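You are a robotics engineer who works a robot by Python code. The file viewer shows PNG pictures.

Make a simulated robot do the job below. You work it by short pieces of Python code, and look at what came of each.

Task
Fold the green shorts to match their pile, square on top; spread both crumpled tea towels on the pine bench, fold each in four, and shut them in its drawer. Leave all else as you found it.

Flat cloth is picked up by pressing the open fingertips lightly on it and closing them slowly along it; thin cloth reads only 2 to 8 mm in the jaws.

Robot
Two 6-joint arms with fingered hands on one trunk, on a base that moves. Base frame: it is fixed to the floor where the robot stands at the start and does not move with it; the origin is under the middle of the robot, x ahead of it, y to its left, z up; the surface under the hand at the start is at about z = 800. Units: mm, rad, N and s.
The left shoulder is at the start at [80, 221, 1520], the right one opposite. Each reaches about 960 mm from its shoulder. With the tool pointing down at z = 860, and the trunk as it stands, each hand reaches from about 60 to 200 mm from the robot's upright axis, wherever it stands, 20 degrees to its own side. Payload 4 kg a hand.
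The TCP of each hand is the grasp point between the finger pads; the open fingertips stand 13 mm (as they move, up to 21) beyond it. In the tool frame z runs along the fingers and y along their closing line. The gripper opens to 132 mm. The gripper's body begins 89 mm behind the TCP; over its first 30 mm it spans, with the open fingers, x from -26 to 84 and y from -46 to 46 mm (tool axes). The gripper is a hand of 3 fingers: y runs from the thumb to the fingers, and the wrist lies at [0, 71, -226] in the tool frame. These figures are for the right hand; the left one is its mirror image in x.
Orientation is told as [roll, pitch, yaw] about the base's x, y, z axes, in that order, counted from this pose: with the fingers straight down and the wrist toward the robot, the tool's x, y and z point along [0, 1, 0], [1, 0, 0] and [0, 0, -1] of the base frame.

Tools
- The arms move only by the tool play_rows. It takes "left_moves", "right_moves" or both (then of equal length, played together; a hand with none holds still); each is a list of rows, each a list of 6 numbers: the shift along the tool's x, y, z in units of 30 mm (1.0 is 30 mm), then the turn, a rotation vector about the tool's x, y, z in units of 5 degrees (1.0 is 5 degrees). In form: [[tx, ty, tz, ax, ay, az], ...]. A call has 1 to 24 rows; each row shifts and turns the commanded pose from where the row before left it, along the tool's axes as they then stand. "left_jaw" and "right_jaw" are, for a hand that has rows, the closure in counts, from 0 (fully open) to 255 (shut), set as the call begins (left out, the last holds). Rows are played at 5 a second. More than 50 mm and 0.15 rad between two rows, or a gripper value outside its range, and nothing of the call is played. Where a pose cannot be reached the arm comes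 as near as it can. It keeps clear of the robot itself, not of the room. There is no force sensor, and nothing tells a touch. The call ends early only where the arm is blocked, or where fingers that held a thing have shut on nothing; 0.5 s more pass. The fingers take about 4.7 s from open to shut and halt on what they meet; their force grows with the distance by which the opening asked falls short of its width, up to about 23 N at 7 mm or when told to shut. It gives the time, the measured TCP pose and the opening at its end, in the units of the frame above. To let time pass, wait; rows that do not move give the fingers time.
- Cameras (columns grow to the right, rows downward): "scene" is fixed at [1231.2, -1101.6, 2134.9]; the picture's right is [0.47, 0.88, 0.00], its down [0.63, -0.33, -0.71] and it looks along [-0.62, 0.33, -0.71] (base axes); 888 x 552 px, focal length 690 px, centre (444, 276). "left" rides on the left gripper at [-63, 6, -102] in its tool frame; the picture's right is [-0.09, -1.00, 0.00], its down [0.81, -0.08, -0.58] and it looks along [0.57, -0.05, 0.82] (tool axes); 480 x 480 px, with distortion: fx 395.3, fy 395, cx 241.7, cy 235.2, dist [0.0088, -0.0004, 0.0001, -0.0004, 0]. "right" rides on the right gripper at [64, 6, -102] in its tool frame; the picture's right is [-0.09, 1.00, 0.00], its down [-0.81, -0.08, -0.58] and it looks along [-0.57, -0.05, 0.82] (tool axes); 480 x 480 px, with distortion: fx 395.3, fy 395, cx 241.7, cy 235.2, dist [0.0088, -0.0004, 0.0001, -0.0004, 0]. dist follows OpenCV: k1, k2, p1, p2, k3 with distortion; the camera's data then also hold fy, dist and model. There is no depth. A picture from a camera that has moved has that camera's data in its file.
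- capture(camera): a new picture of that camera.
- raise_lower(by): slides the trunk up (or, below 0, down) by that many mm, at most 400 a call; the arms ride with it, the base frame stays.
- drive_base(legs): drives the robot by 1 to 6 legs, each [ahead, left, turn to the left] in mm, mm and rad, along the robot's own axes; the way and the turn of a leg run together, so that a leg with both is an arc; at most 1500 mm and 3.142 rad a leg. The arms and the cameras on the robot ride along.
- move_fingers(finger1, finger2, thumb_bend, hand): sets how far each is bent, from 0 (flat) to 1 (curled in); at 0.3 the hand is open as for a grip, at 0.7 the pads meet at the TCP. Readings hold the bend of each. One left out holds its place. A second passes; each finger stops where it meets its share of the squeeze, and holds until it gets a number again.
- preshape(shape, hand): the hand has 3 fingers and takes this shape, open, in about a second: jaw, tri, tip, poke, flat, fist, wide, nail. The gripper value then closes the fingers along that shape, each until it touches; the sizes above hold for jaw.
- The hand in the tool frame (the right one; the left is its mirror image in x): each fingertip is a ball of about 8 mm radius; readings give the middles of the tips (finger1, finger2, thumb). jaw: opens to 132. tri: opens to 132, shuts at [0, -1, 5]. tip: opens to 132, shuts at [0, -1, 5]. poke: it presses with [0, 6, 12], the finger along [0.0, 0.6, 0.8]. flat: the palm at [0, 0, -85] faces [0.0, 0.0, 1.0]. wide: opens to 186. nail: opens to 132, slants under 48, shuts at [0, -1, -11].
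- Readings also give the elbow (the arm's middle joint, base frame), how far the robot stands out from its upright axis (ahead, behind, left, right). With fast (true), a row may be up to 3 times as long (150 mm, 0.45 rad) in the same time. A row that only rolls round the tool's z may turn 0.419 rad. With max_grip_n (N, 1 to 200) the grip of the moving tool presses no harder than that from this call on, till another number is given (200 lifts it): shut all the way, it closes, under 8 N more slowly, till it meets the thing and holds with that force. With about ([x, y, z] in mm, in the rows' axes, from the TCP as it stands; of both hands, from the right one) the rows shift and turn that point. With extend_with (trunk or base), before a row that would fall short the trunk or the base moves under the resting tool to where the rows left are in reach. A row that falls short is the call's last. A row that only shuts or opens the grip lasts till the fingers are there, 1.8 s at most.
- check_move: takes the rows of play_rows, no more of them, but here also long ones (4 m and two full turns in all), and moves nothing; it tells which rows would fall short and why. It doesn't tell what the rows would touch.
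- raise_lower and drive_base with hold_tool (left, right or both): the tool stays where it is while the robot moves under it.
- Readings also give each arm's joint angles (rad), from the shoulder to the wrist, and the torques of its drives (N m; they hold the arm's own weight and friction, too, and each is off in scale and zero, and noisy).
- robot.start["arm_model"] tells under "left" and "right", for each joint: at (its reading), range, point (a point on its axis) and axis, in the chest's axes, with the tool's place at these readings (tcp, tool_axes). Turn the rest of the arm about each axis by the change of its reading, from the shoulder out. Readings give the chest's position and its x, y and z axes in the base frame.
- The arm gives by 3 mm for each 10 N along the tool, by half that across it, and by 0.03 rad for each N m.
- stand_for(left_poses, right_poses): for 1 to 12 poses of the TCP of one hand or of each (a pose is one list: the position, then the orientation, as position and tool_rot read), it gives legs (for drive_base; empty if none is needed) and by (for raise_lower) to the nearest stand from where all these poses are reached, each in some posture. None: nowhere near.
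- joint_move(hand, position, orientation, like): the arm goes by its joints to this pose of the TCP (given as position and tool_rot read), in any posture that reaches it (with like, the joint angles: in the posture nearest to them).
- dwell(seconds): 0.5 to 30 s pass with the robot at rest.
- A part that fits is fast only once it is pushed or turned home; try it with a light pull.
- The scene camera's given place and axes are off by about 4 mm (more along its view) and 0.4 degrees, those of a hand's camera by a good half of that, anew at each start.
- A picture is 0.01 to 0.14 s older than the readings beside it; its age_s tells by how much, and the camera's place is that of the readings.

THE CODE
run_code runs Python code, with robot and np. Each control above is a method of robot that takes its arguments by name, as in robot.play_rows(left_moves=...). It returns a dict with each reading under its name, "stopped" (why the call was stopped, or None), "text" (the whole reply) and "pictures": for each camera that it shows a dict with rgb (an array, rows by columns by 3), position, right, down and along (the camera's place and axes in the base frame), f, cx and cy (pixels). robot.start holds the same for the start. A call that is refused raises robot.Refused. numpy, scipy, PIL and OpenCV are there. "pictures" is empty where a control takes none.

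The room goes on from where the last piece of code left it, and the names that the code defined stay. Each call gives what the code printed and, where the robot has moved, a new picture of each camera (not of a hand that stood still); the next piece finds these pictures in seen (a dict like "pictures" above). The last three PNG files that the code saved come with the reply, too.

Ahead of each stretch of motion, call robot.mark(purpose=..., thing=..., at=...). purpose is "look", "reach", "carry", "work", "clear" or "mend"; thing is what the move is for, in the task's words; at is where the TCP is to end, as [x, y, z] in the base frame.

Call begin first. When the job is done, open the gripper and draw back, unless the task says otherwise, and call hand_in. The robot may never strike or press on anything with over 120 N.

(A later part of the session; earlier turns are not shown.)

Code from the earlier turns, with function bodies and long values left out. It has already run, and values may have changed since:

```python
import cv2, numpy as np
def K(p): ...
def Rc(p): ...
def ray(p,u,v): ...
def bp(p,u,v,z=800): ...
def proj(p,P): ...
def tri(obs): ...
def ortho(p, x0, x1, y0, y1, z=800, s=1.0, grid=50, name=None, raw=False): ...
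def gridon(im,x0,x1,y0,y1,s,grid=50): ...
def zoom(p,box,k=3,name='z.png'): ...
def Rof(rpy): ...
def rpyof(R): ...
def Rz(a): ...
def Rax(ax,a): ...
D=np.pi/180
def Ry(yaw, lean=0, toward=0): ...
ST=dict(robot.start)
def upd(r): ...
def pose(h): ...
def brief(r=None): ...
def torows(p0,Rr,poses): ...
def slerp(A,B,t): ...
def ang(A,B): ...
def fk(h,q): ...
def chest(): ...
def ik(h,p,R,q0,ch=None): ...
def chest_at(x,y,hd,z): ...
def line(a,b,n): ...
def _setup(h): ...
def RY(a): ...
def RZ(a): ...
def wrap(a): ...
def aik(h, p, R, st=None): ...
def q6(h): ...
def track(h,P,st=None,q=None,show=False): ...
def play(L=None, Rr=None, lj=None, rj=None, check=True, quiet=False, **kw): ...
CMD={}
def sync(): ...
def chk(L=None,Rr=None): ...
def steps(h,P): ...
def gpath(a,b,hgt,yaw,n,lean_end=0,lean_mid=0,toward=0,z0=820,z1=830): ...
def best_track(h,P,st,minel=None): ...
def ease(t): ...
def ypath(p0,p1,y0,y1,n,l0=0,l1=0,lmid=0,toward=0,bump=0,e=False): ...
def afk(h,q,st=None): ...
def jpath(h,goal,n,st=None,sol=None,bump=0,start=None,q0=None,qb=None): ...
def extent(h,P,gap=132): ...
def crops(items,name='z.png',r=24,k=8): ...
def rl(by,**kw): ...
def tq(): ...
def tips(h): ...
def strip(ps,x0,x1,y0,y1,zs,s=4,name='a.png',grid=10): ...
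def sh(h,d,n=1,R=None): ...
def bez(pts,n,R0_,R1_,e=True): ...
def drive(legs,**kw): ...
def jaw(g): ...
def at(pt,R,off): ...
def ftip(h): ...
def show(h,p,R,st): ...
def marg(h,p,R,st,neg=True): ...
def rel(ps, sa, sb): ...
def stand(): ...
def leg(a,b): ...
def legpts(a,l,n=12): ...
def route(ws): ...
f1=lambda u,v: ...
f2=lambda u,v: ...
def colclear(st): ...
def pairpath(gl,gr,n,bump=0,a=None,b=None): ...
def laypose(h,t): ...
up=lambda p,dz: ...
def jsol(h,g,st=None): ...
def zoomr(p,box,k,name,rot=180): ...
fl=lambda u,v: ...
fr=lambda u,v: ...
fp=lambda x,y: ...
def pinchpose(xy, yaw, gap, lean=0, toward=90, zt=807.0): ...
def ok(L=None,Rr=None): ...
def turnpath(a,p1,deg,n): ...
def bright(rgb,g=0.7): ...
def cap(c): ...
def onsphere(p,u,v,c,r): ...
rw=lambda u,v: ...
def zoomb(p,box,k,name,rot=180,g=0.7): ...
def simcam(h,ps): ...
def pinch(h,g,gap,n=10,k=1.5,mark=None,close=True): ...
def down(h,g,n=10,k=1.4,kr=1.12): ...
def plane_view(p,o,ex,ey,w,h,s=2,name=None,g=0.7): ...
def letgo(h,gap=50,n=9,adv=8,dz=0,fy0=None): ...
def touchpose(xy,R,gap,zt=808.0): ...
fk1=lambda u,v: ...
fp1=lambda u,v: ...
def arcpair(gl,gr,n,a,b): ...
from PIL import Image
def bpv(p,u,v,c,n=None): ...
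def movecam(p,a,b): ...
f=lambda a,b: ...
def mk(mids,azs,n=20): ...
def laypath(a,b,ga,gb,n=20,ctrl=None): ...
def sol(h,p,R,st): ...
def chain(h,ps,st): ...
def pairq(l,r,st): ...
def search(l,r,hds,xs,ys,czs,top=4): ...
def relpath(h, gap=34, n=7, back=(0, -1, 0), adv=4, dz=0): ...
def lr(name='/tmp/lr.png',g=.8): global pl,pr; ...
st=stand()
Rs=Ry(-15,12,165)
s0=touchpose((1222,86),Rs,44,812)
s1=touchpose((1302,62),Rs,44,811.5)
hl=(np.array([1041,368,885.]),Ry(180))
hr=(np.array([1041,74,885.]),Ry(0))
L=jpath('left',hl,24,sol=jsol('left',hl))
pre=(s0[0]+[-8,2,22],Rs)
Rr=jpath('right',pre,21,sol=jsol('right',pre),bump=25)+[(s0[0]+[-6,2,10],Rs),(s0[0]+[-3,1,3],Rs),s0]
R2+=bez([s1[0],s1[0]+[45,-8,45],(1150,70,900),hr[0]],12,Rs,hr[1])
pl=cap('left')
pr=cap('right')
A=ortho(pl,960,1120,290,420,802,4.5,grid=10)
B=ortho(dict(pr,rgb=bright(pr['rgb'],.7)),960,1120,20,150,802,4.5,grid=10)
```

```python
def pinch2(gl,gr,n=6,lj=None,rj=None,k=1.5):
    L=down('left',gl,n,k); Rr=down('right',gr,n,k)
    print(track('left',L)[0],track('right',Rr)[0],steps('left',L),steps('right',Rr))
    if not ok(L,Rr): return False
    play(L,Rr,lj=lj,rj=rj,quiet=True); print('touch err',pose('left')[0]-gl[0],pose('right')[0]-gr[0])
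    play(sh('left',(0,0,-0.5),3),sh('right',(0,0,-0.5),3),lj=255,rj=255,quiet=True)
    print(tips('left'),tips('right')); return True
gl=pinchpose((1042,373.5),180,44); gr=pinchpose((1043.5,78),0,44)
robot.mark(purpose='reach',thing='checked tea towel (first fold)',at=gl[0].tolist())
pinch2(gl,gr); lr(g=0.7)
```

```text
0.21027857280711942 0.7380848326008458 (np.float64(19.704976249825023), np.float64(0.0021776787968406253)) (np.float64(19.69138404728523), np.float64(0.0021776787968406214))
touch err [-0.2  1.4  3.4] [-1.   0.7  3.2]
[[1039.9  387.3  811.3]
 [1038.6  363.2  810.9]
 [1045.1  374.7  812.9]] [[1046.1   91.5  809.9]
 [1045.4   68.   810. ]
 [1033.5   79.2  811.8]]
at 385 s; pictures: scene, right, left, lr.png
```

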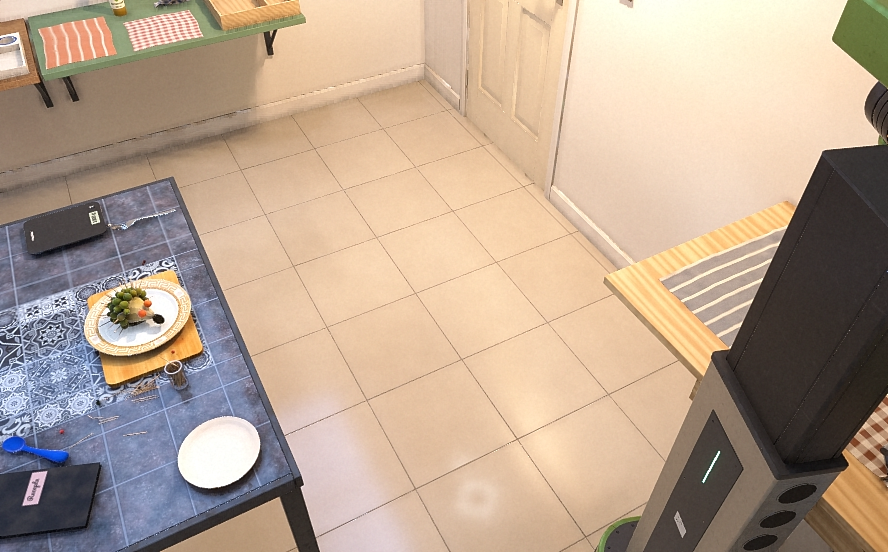

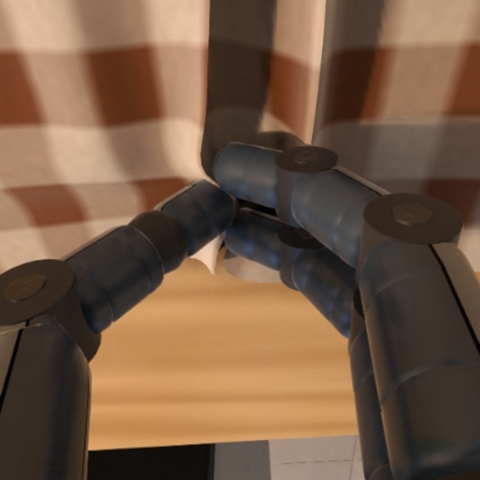

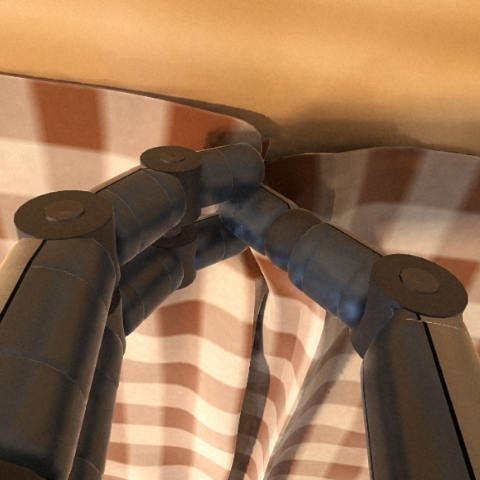

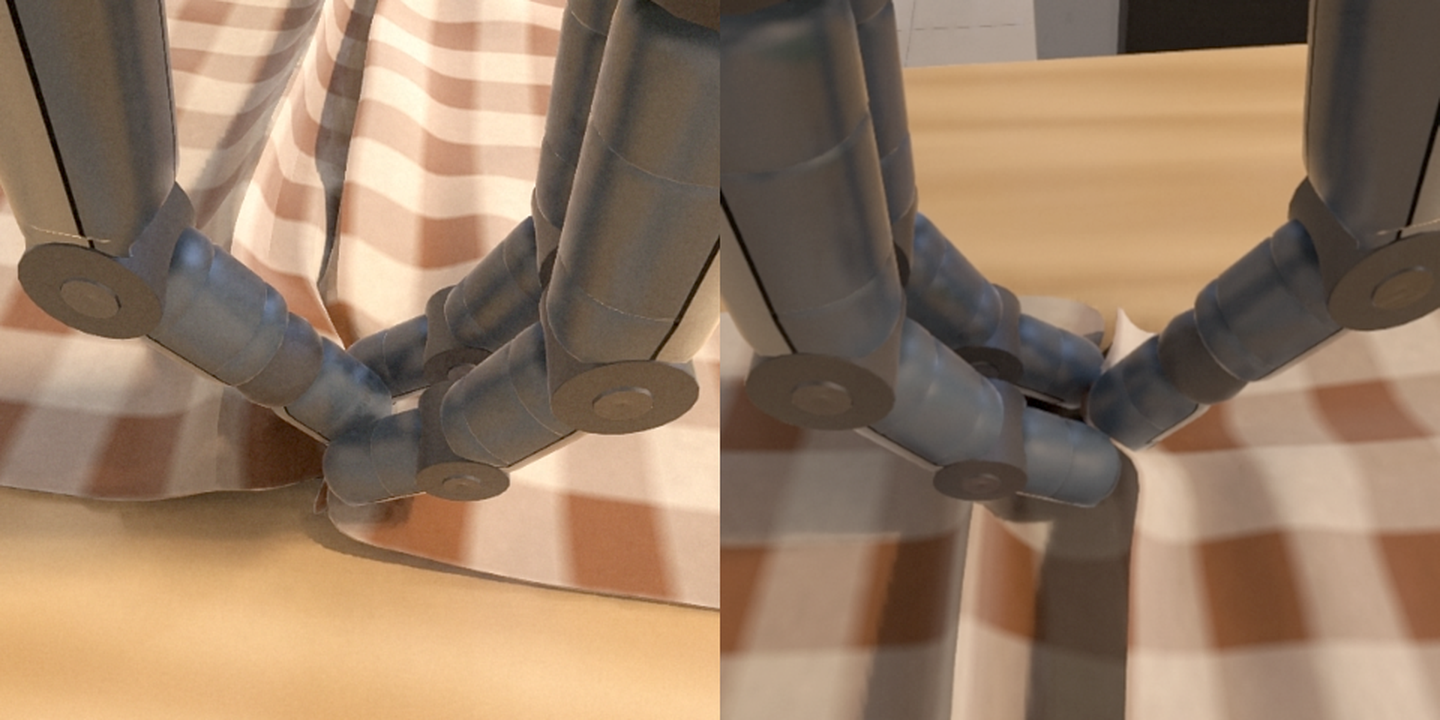

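```python
zoomb(pl,(170,100,350,320),5,'/tmp/a.png',rot=0,g=0.6); zoomb(pr,(140,80,340,300),5,'/tmp/b.png',rot=0,g=0.55)
Image.fromarray(np.hstack([np.array(Image.open('/tmp/a.png')),np.array(Image.open('/tmp/b.png'))])).save('/tmp/z.png')
print({k:v for k,v in ST.items() if 'bend' in k or 'finger' in k or 'open' in k})
```

```text
{'left_finger_gap': 0.0, 'left_bend': [0.73, 0.72, 0.73], 'left_fingertips': [[-12.2, 2.1, 3.4], [11.9, 3.4, 3.8], [0.4, -3.1, 1.8]], 'right_finger_gap': 1.4, 'right_bend': [0.72, 0.72, 0.69], 'right_fingertips': [[11.8, 3.4, 3.9], [-11.7, 2.7, 3.8], [-0.5, -9.2, 1.9]]}
at 385 s; pictures: a.png, b.png, z.png
```

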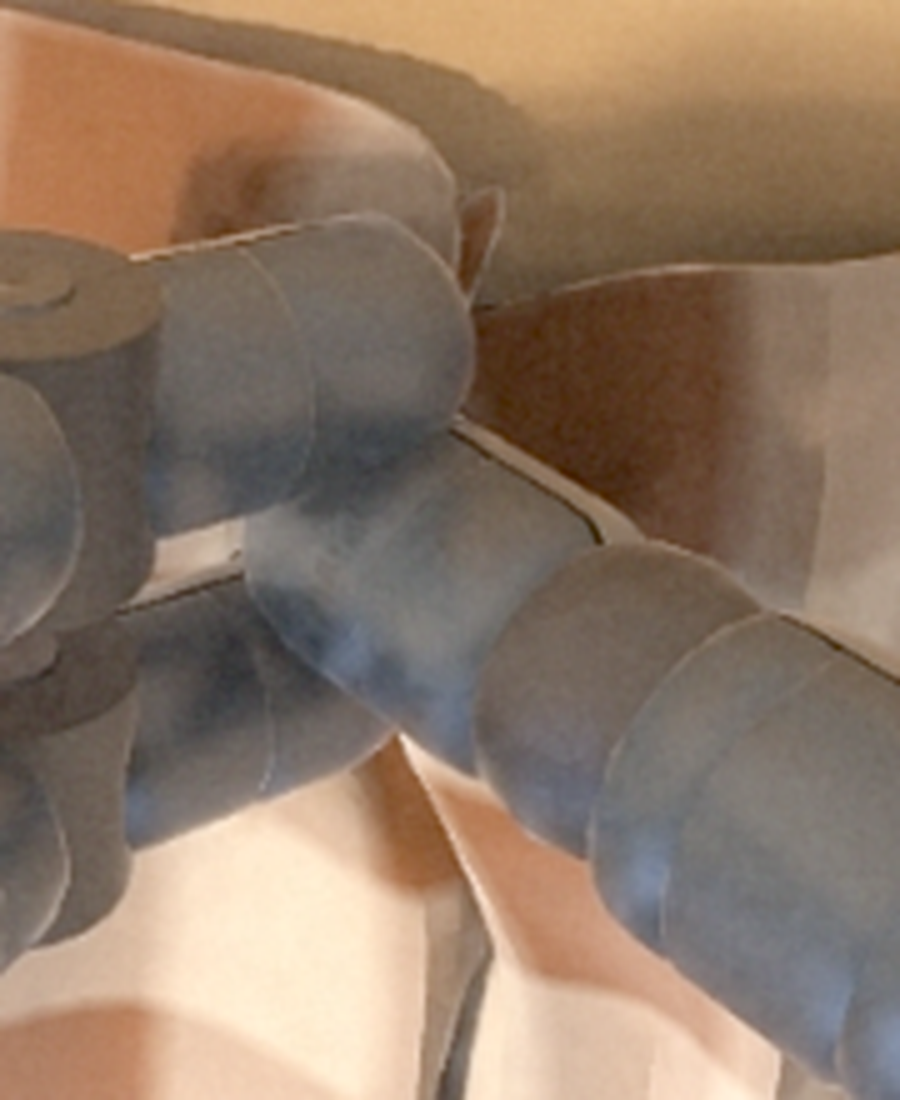

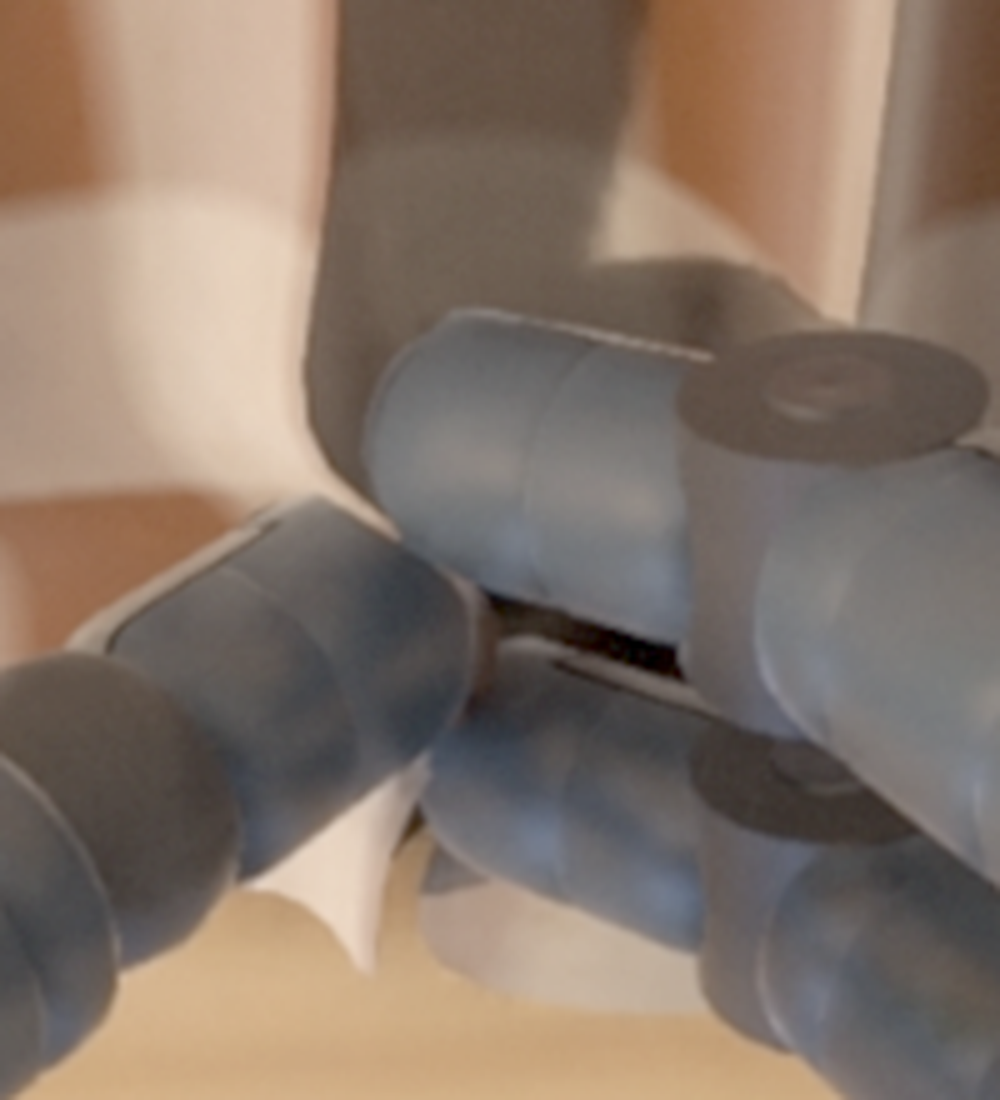

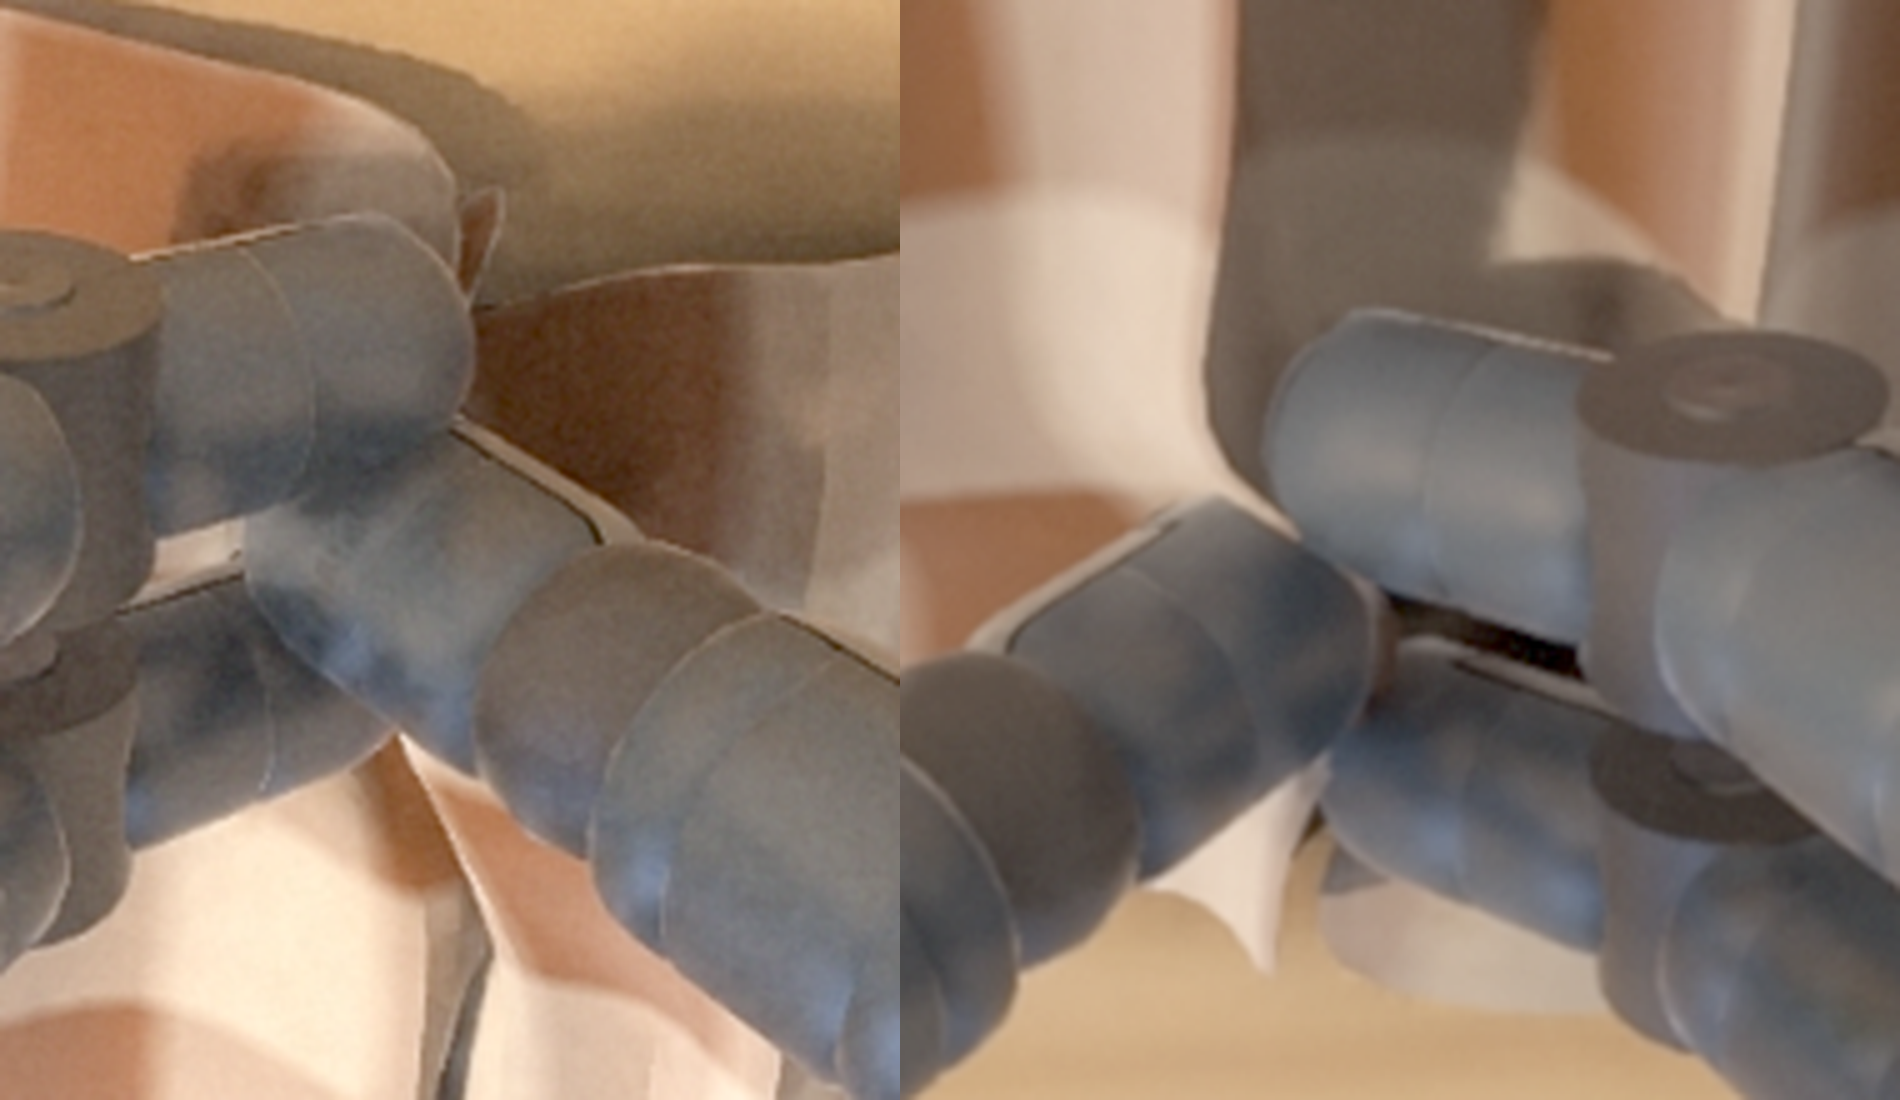

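```python
robot.mark(purpose='mend',thing='checked tea towel (first fold)',at=gl[0].tolist())
r=play([CMD['left']]*3,[CMD['right']]*3,lj=jaw(48),rj=jaw(48))
print(tips('left'),tips('right'),ST['left_fingertips'])
lr(g=0.7)
```

```text
left [1041.6  374.4  814. ] [ -0.2  -0.3 179.8] gap 22.1 q [-0.13, 0.36, 0.0, 0.73, 0.8, -0.91, 1.58]
right [1043.    79.3  813.6] [ 0.2 -0.4  0. ] gap 22.7 q [-0.61, -0.21, 0.0, 1.42, 0.75, -1.12, 1.54]
base [949.2, -180.2, 1.221] chest [949.7, -180.1, 1569.8] t 387.2
left err [0.  0.9 2.8] ang 0.008
right err [-0.9  1.3  2.4] ang 0.006
[[1024.5  386.9  810.5]
 [1025.3  361.9  810.2]
 [1056.1  374.7  811.6]] [[1059.8   91.5  809.6]
 [1060.6   66.5  809.3]
 [1027.3   80.3  811.5]] [[-12.4, 17.1, 3.6], [12.6, 16.2, 3.8], [-0.3, -14.5, 2.3]]
at 387 s; pictures: scene, right, left, lr.png
```

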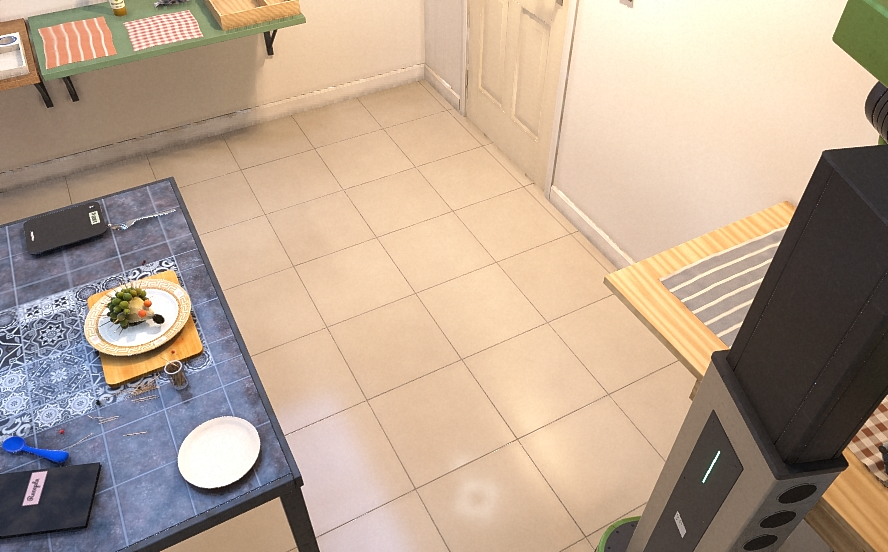

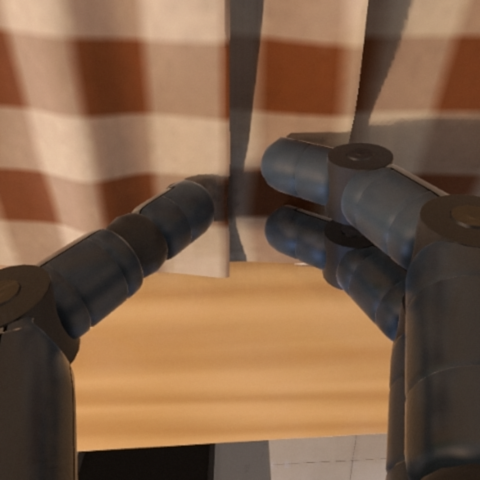

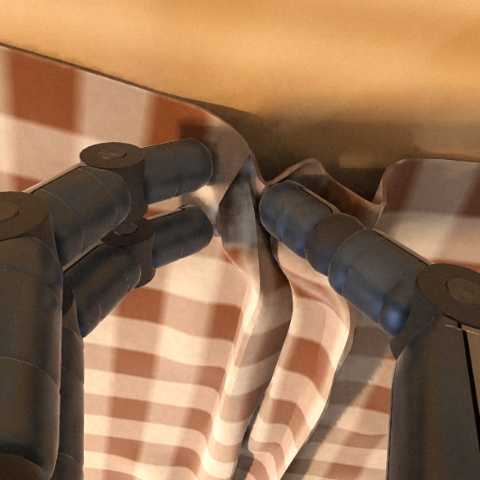

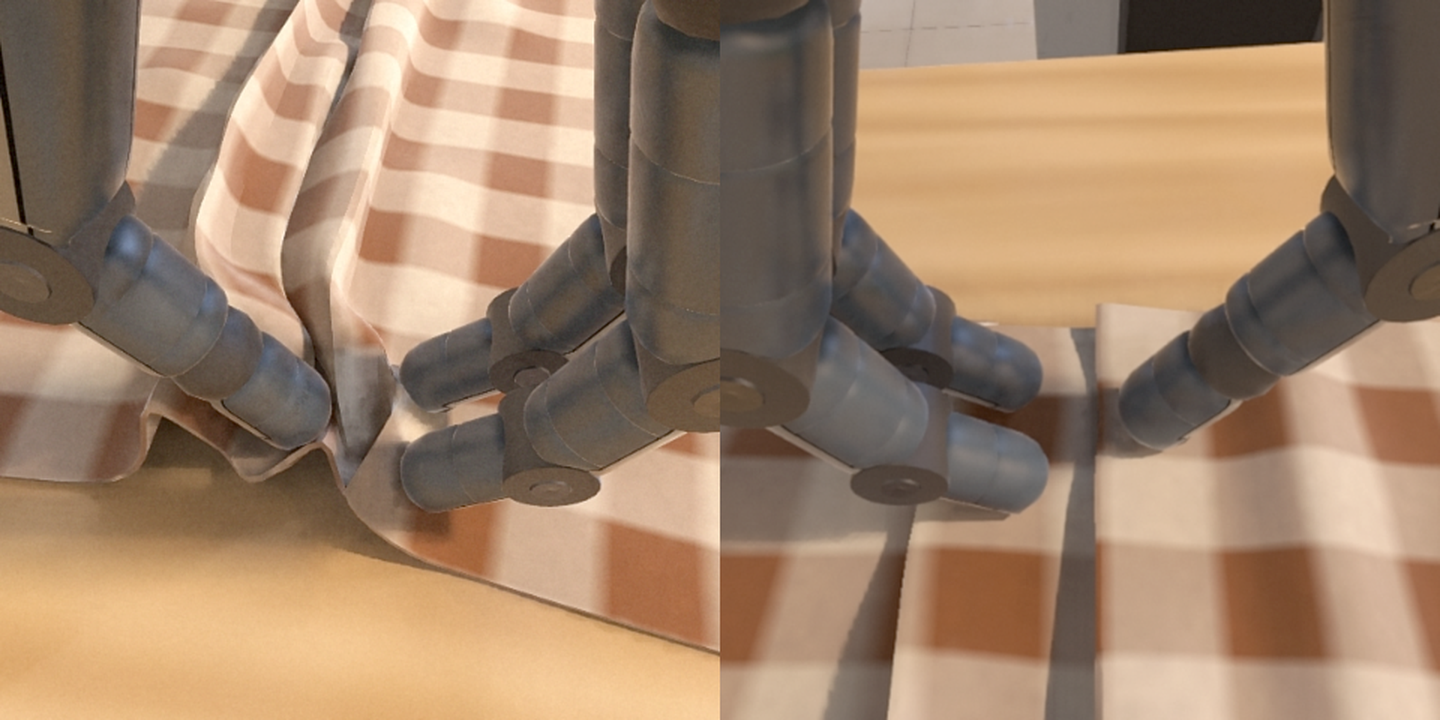

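```python
r=play(sh('left',(0,0,75),6),sh('right',(0,25,75),6),lj=jaw(76),rj=jaw(76))
lr(g=0.7)
A=ortho(pl,940,1150,40,420,803,2.5,grid=20); B=ortho(dict(pr,rgb=bright(pr['rgb'],.7)),940,1150,20,400,803,2.5,grid=20)
Image.fromarray(np.hstack([A,B])).save('/tmp/o.png')
```

```text
left [1040.5  374.5  886.9] [ -0.1  -0.4 179.8] gap 75.6 q [-0.12, 0.23, 0.0, 1.16, 0.68, -1.13, 1.82]
right [1044.   103.6  886.8] [ 0.1 -0.5 -0.1] gap 75.1 q [-0.59, -0.22, 0.0, 1.66, 0.69, -1.31, 1.68]
base [949.2, -180.2, 1.221] chest [949.8, -178.9, 1569.7] t 389.1
left err [-1.1  1.   0.7] ang 0.006
right err [0.1 0.6 0.6] ang 0.004
at 389 s; pictures: scene, right, left, lr.png, o.png
```

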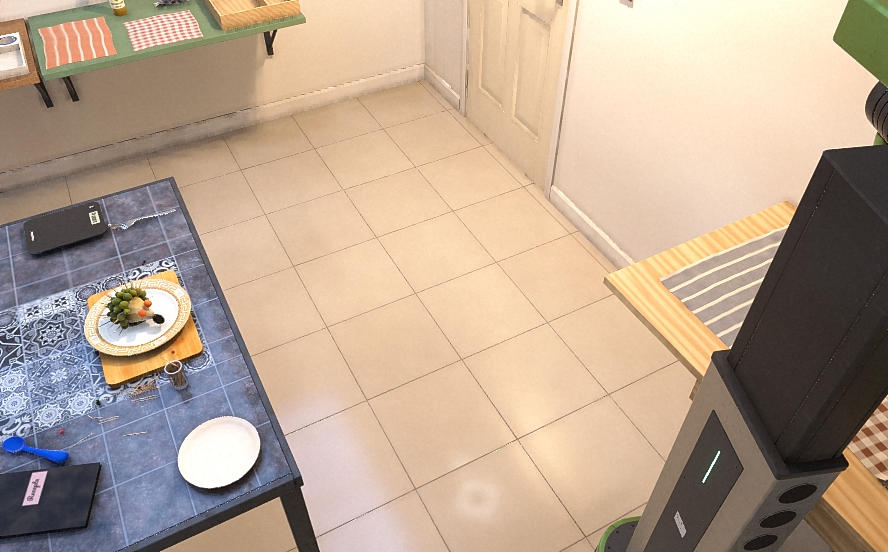

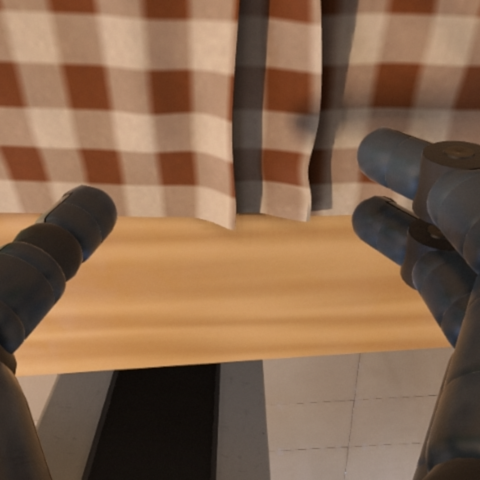

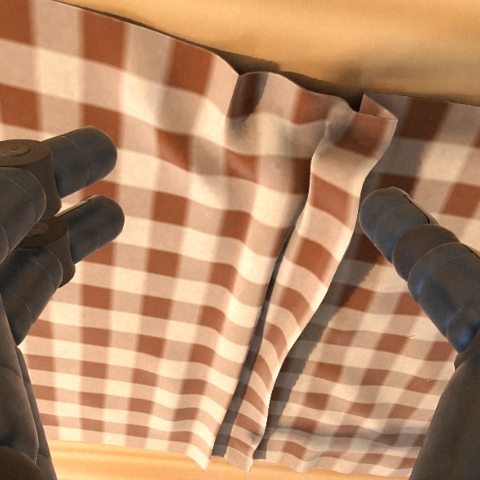

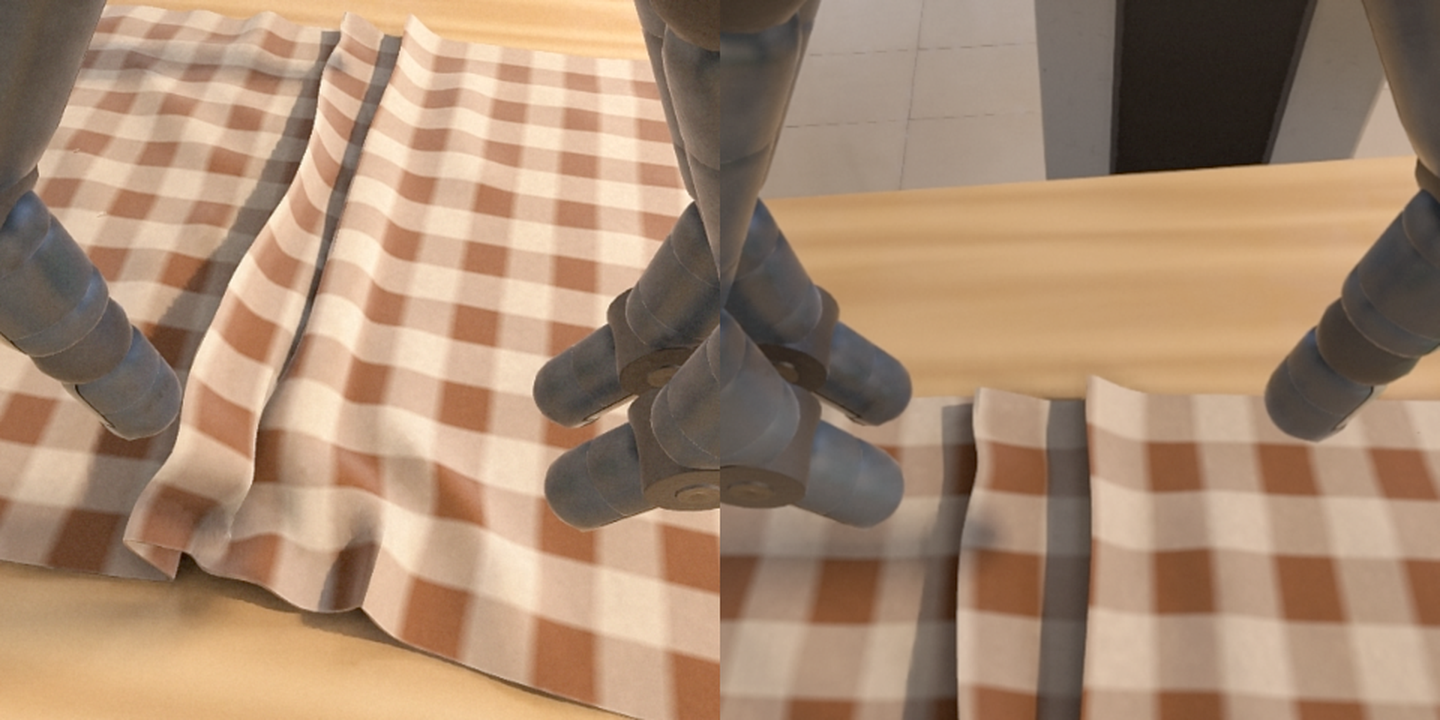

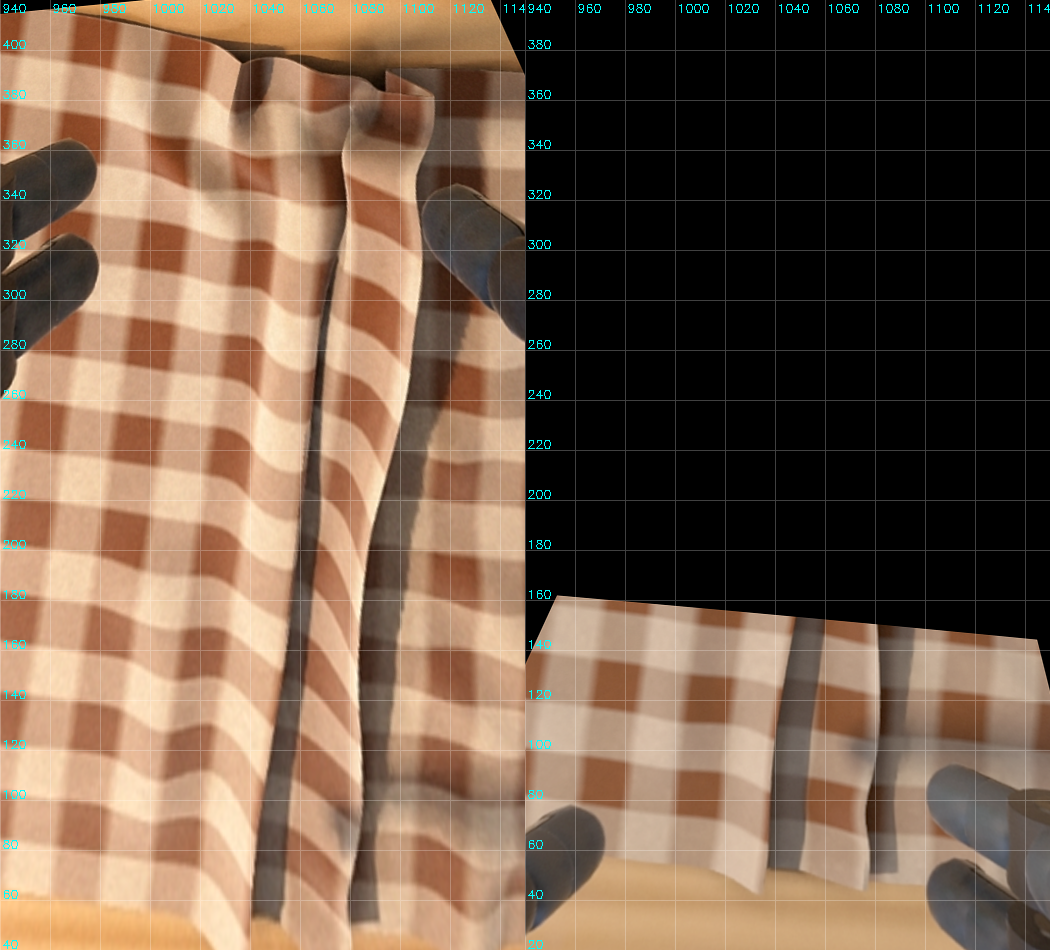

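```python
def rowpinch(xy,yaw,gap,side,zt=807.0):
    # thumb and one finger on a line through xy along 'yaw'; the other finger toward compass 'side'
    u=gap/2+7.5; dl=np.degrees(np.arctan2(12,2*u+1)); best=None
    for sg in(1,-1):
        p,R=pinchpose(xy,yaw+sg*dl,gap,zt=zt); T=np.array([[12,u,5],[-12,u,5],[0,-u-1,4.3]])@R.T+p
        nrm=np.array([-np.sin(yaw*D),np.cos(yaw*D),0]); k=int(np.argmin(np.abs((T[:2]-T[2])@nrm)))
        m=(T[k]+T[2])/2; sc=(T[1-k]-T[k])[:2]@[np.cos(side*D),np.sin(side*D)]
        if best is None or sc>best[0]: best=(sc,(p+np.r_[np.array(xy)-m[:2],0],R))
    return best[1]
tl=rowpinch((869,388),172,44,90); tr=rowpinch((836,112),-8,44,-90)
hl=(tl[0]+[10,0,65],tl[1]); hr=(tr[0]+[10,0,65],tr[1]); st=stand()
el_=rowpinch((816,360),180,44,90); er=rowpinch((810,91),0,44,-90)
print(pairq(hl,hr,st),pairq(tl,tr,st),pairq(el_,er,st))
L=bez([CMD['left'][0],hl[0]],9,CMD['left'][1],hl[1]); Rr=bez([CMD['right'][0],hr[0]],9,CMD['right'][1],hr[1])
print(steps('left',L),steps('right',Rr))
if ok(L,Rr):
    robot.mark(purpose='mend',thing='checked tea towel (draw it flat again)',at=tl[0].tolist())
    r=play(L,Rr,lj=jaw(44),rj=jaw(44))
    pl=cap('left'); pr=cap('right')
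    A=ortho(pl,760,960,300,460,802,3.5,grid=20); B=ortho(dict(pr,rgb=bright(pr['rgb'],.7)),740,940,30,190,802,3.5,grid=20)
    Image.fromarray(np.hstack([A,B])).save('/tmp/o.png')
```

```text
(np.float64(0.4642847473006826), np.float64(0.465490640461248), np.float64(165.5209133907519)) (np.float64(0.24262366252895845), np.float64(0.5850422891420504), np.float64(218.74470141435114)) (np.float64(0.4839995156409907), np.float64(0.5702850110082704), np.float64(193.84897812010811))
(np.float64(23.14306391899451), np.float64(0.0374468777788253)) (np.float64(28.441853063120746), np.float64(0.037446877778825285))
left [879.5 394.8 876.8] [  0.   -0.3 160.5] gap 44.0 q [0.24, 0.24, 0.0, 1.12, 0.67, -1.55, 1.25]
right [843.7 106.9 877.1] [  0.1  -0.5 -19.1] gap 44.0 q [-1.15, 0.03, 0.0, 1.38, 0.37, -0.8, 2.54]
base [949.2, -180.2, 1.221] chest [948.5, -178.5, 1569.7] t 392.2
left err [-1.1  1.   0.1] ang 0.008
right err [-0.7  0.7  0.4] ang 0.005
at 392 s; pictures: scene, right, left, o.png
```

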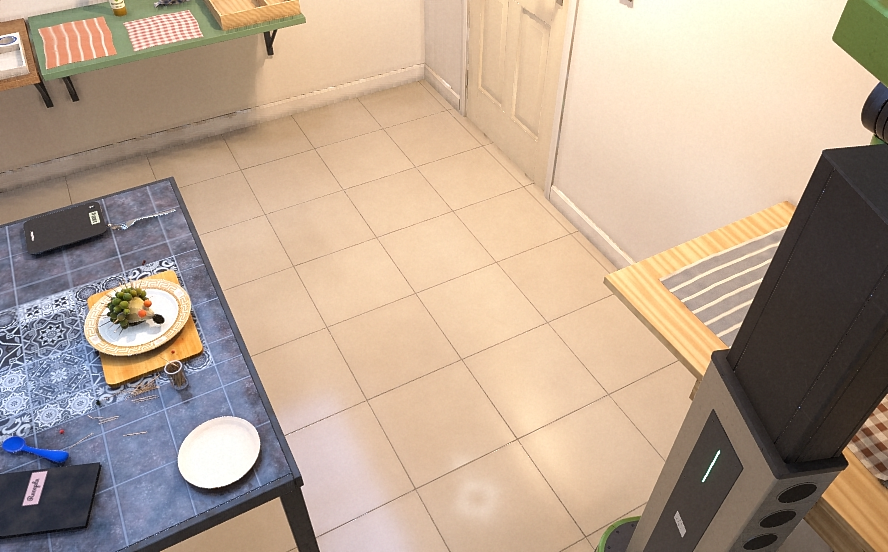

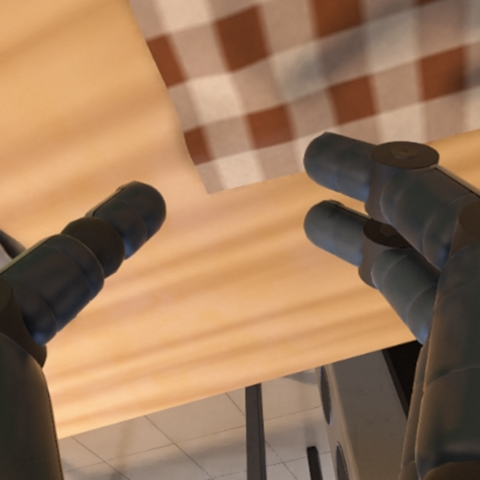

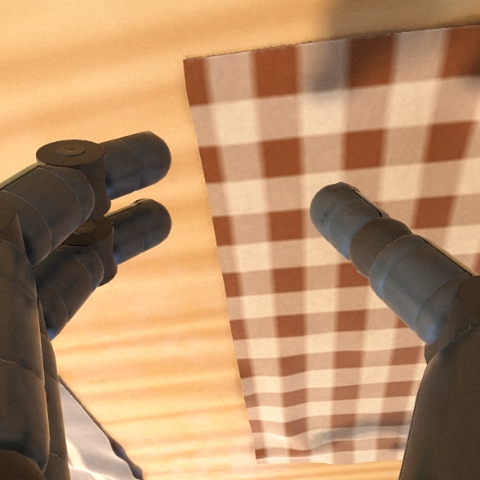

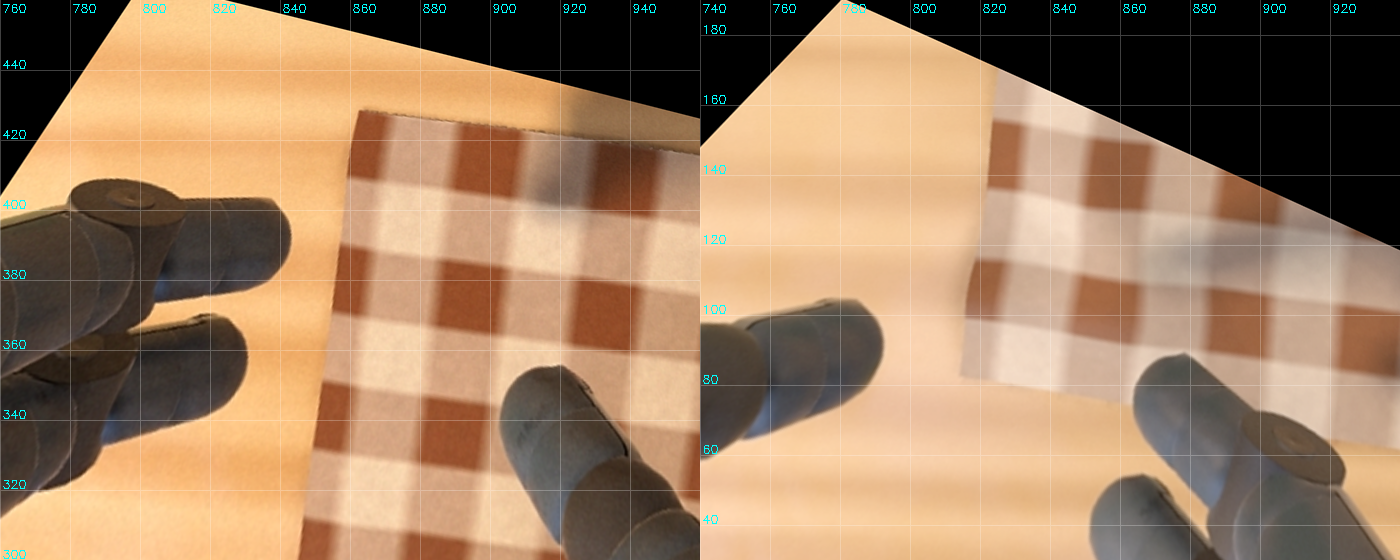

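```python
for (yl,ll,tl_),(yr,lr_,tr_) in [((135,25,180),(45,25,180)),((180,25,200),(0,25,160)),((225,25,200),(-45,25,150)),((225,25,150),(-45,25,135)),((225,0,0),(-45,0,0)),((135,0,0),(45,0,0))]:
    print(yl,ll,tl_,yr,lr_,tr_)
    search([(np.array([1255,355,828.]),Ry(yl,ll,tl_))],[(np.array([1255,72,828.]),Ry(yr,lr_,tr_))],(50,60,70,80),range(960,1130,30),range(-220,-130,20),(1350,1410,1470,1530),top=2)
print('start')
for yl,yr in[(135,45),(135,-135),(-45,45)]:
    print(yl,yr,np.round(pairq((np.array([890,395,812.]),Ry(yl-8)),(np.array([850,108,812.]),Ry(yr-8)),stand()),2))
```

```text
135 25 180 45 25 180
   [0.62, 1080.0, -220.0, 50.0, 1530.0, -0.02, 240.0]
   [0.54, 1080.0, -220.0, 50.0, 1470.0, -0.1, 238.0]
180 25 200 0 25 160
   [0.93, 1080.0, -220.0, 60.0, 1470.0, 0.31, 258.0]
   [0.93, 1080.0, -220.0, 50.0, 1470.0, 0.32, 254.0]
225 25 200 -45 25 150
   [0.67, 1020.0, -160.0, 70.0, 1470.0, 0.04, 284.0]
   [0.67, 990.0, -200.0, 60.0, 1470.0, 0.04, 284.0]
225 25 150 -45 25 135
   [0.89, 1050.0, -200.0, 60.0, 1530.0, 0.25, 217.0]
   [0.88, 1020.0, -220.0, 50.0, 1530.0, 0.25, 217.0]
225 0 0 -45 0 0
   [0.75, 960.0, -140.0, 80.0, 1470.0, 0.11, 241.0]
   [0.73, 960.0, -160.0, 70.0, 1530.0, 0.09, 241.0]
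135 0 0 45 0 0
   [0.79, 1080.0, -220.0, 50.0, 1530.0, 0.15, 240.0]
   [0.77, 1080.0, -200.0, 60.0, 1530.0, 0.14, 240.0]
start
135 45 [ -0.    0.4 238.1]
135 -135 [ -0.    0.2 282.4]
-45 45 [  0.5   0.4 105.9]
at 392 s; pictures: none, as the robot has not moved
```

```python
tl=rowpinch((913,382),172,44,90,807.5); tr=rowpinch((876,114),-8,44,-90,807.5)
el_=rowpinch((849,360),180,44,90,807.5); er=rowpinch((844,90),0,44,-90,807.5)
L=down('left',tl,6); Rr=down('right',tr,6)
a,b=pairpath(el_,er,8,a=tl,b=tr); L+=a; Rr+=b
hl=rowpinch((1032,361),180,26,90); hr=rowpinch((1032,90),0,26,-90); hl=up(hl,70); hr=up(hr,70)
L2=bez([el_[0],el_[0]+[-5,0,70],hl[0]+[-60,0,15],hl[0]],10,el_[1],hl[1]); R2=bez([er[0],er[0]+[-5,0,70],hr[0]+[-60,0,15],hr[0]],10,er[1],hr[1])
print(track('left',L+L2)[0],track('right',Rr+R2)[0],steps('left',L+L2),steps('right',Rr+R2),[np.round(p[0]).tolist() for p in L2[:3]])
if ok(L+L2,Rr+R2):
    r=play(L,Rr,quiet=True); print(pose('left')[0]-el_[0],pose('right')[0]-er[0])
    robot.mark(purpose='reach',thing='checked tea towel (first fold)',at=hl[0].tolist())
    r=play(L2[:2],R2[:2],quiet=True) if False else None
    r=play(L2,R2)
    pl=cap('left'); pr=cap('right')
    A=ortho(pl,950,1110,290,420,802,4.5,grid=10); B=ortho(dict(pr,rgb=bright(pr['rgb'],.7)),950,1110,20,150,802,4.5,grid=10)
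    Image.fromarray(np.hstack([A,B])).save('/tmp/o.png')
```

```text
0.2472699654927078 0.48822538283540684 (np.float64(28.048097688731154), np.float64(0.02440058079279739)) (np.float64(28.49754823629221), np.float64(0.024400580792797378)) [[851.0, 366.0, 826.0], [858.0, 366.0, 843.0], [874.0, 366.0, 860.0]]
[1.2 2.  3.4] [-0.5  1.1  2.7]
left [1033.4  367.3  882.1] [  0.  -1. 164.] gap 43.5 q [-0.11, 0.27, 0.0, 1.09, 0.7, -1.3, 1.57]
right [1030.8   84.6  882.2] [ -0.2  -1.  -15.9] gap 44.0 q [-0.69, -0.29, 0.0, 1.71, 0.62, -1.07, 1.99]
base [949.2, -180.2, 1.221] chest [949.9, -179.1, 1569.7] t 399.0
left err [0.2 0.4 0.4] ang 0.002
right err [0.  0.5 0.5] ang 0.003
at 399 s; pictures: scene, right, left, o.png
```

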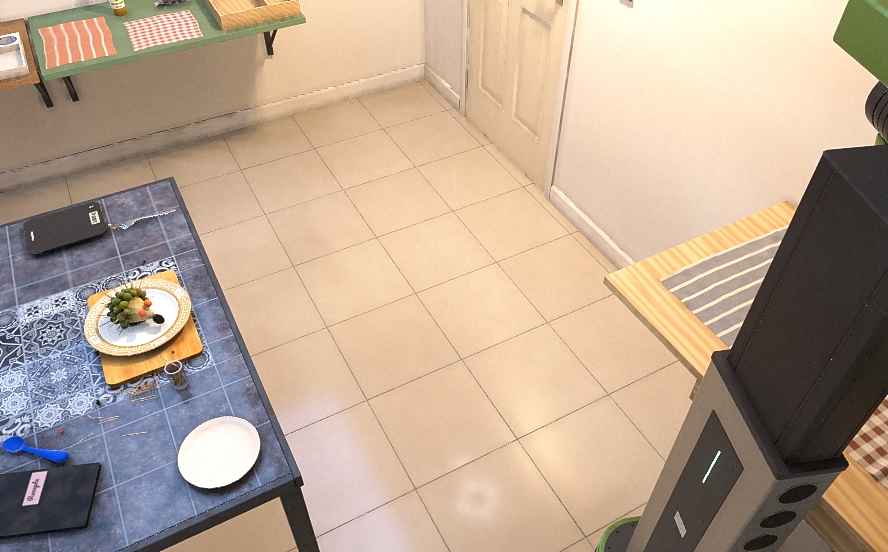

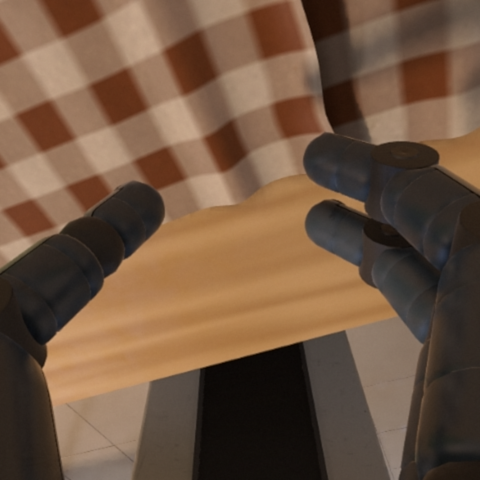

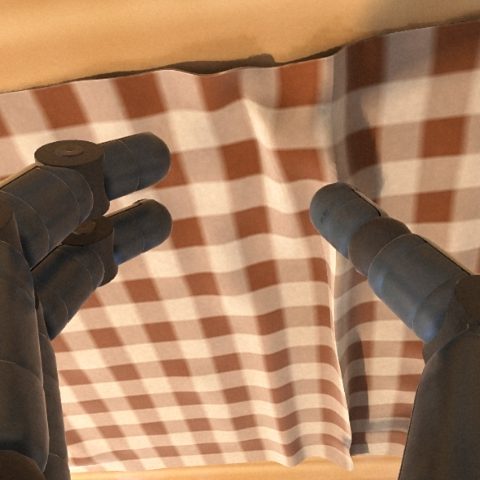

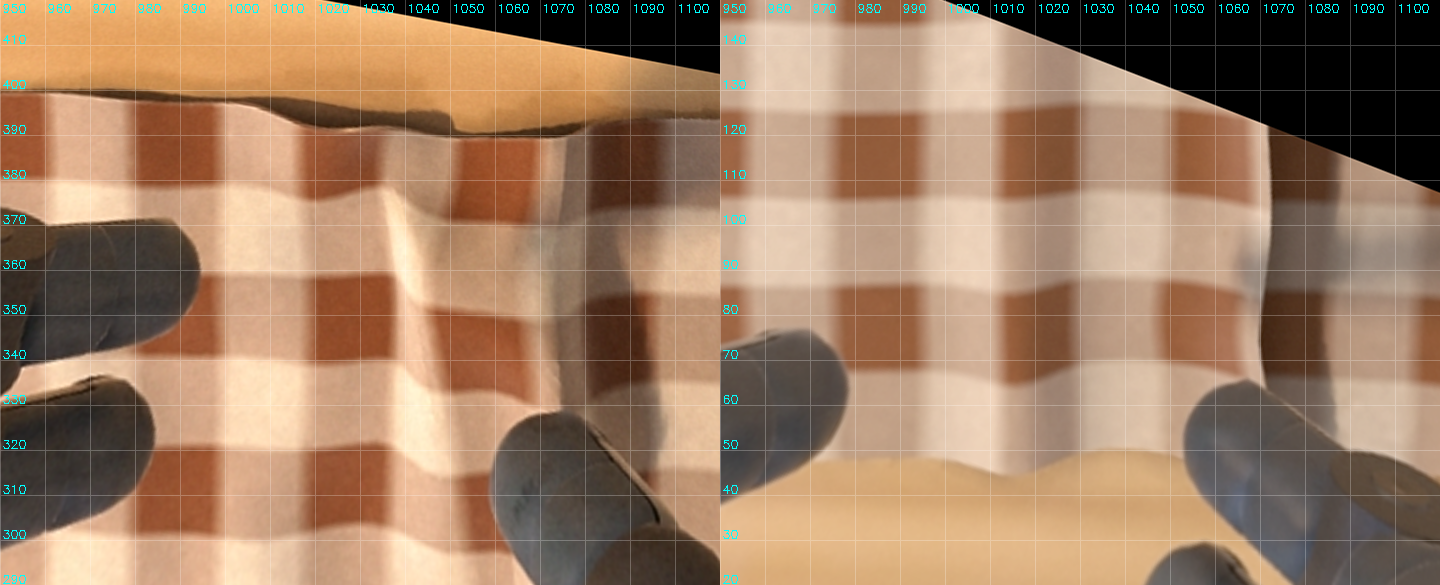

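```python
gl=rowpinch((1032.5,357.5),180,21,90,807.5); gr=rowpinch((1028.5,90),0,21,-90,807.5)
L=down('left',gl,7); Rr=down('right',gr,7)
if ok(L,Rr):
    robot.mark(purpose='reach',thing='checked tea towel (first fold)',at=gl[0].tolist())
    r=play(L,Rr,lj=jaw(21),rj=jaw(21)); print(tips('left'),tips('right')); lr(g=0.7)
```

```text
left [1034.8  364.3  815.2] [ -0.2  -0.7 162.2] gap 23.2 q [-0.11, 0.4, 0.0, 0.67, 0.78, -1.1, 1.33]
right [1026.    85.3  814.6] [ -0.1  -1.1 -17.7] gap 21.9 q [-0.71, -0.22, 0.0, 1.44, 0.69, -0.88, 1.89]
base [949.2, -180.2, 1.221] chest [949.6, -180.9, 1569.9] t 401.0
left err [0.8 1.  3. ] ang 0.008
right err [-1.   1.1  2.4] ang 0.005
[[1021.8  381.8  811.1]
 [1013.1  359.3  810.6]
 [1052.9  358.1  811.9]] [[1046.8   91.7  809.5]
 [1039.6   68.5  810.4]
 [1009.3   90.5  811.5]]
at 401 s; pictures: scene, right, left, lr.png
```

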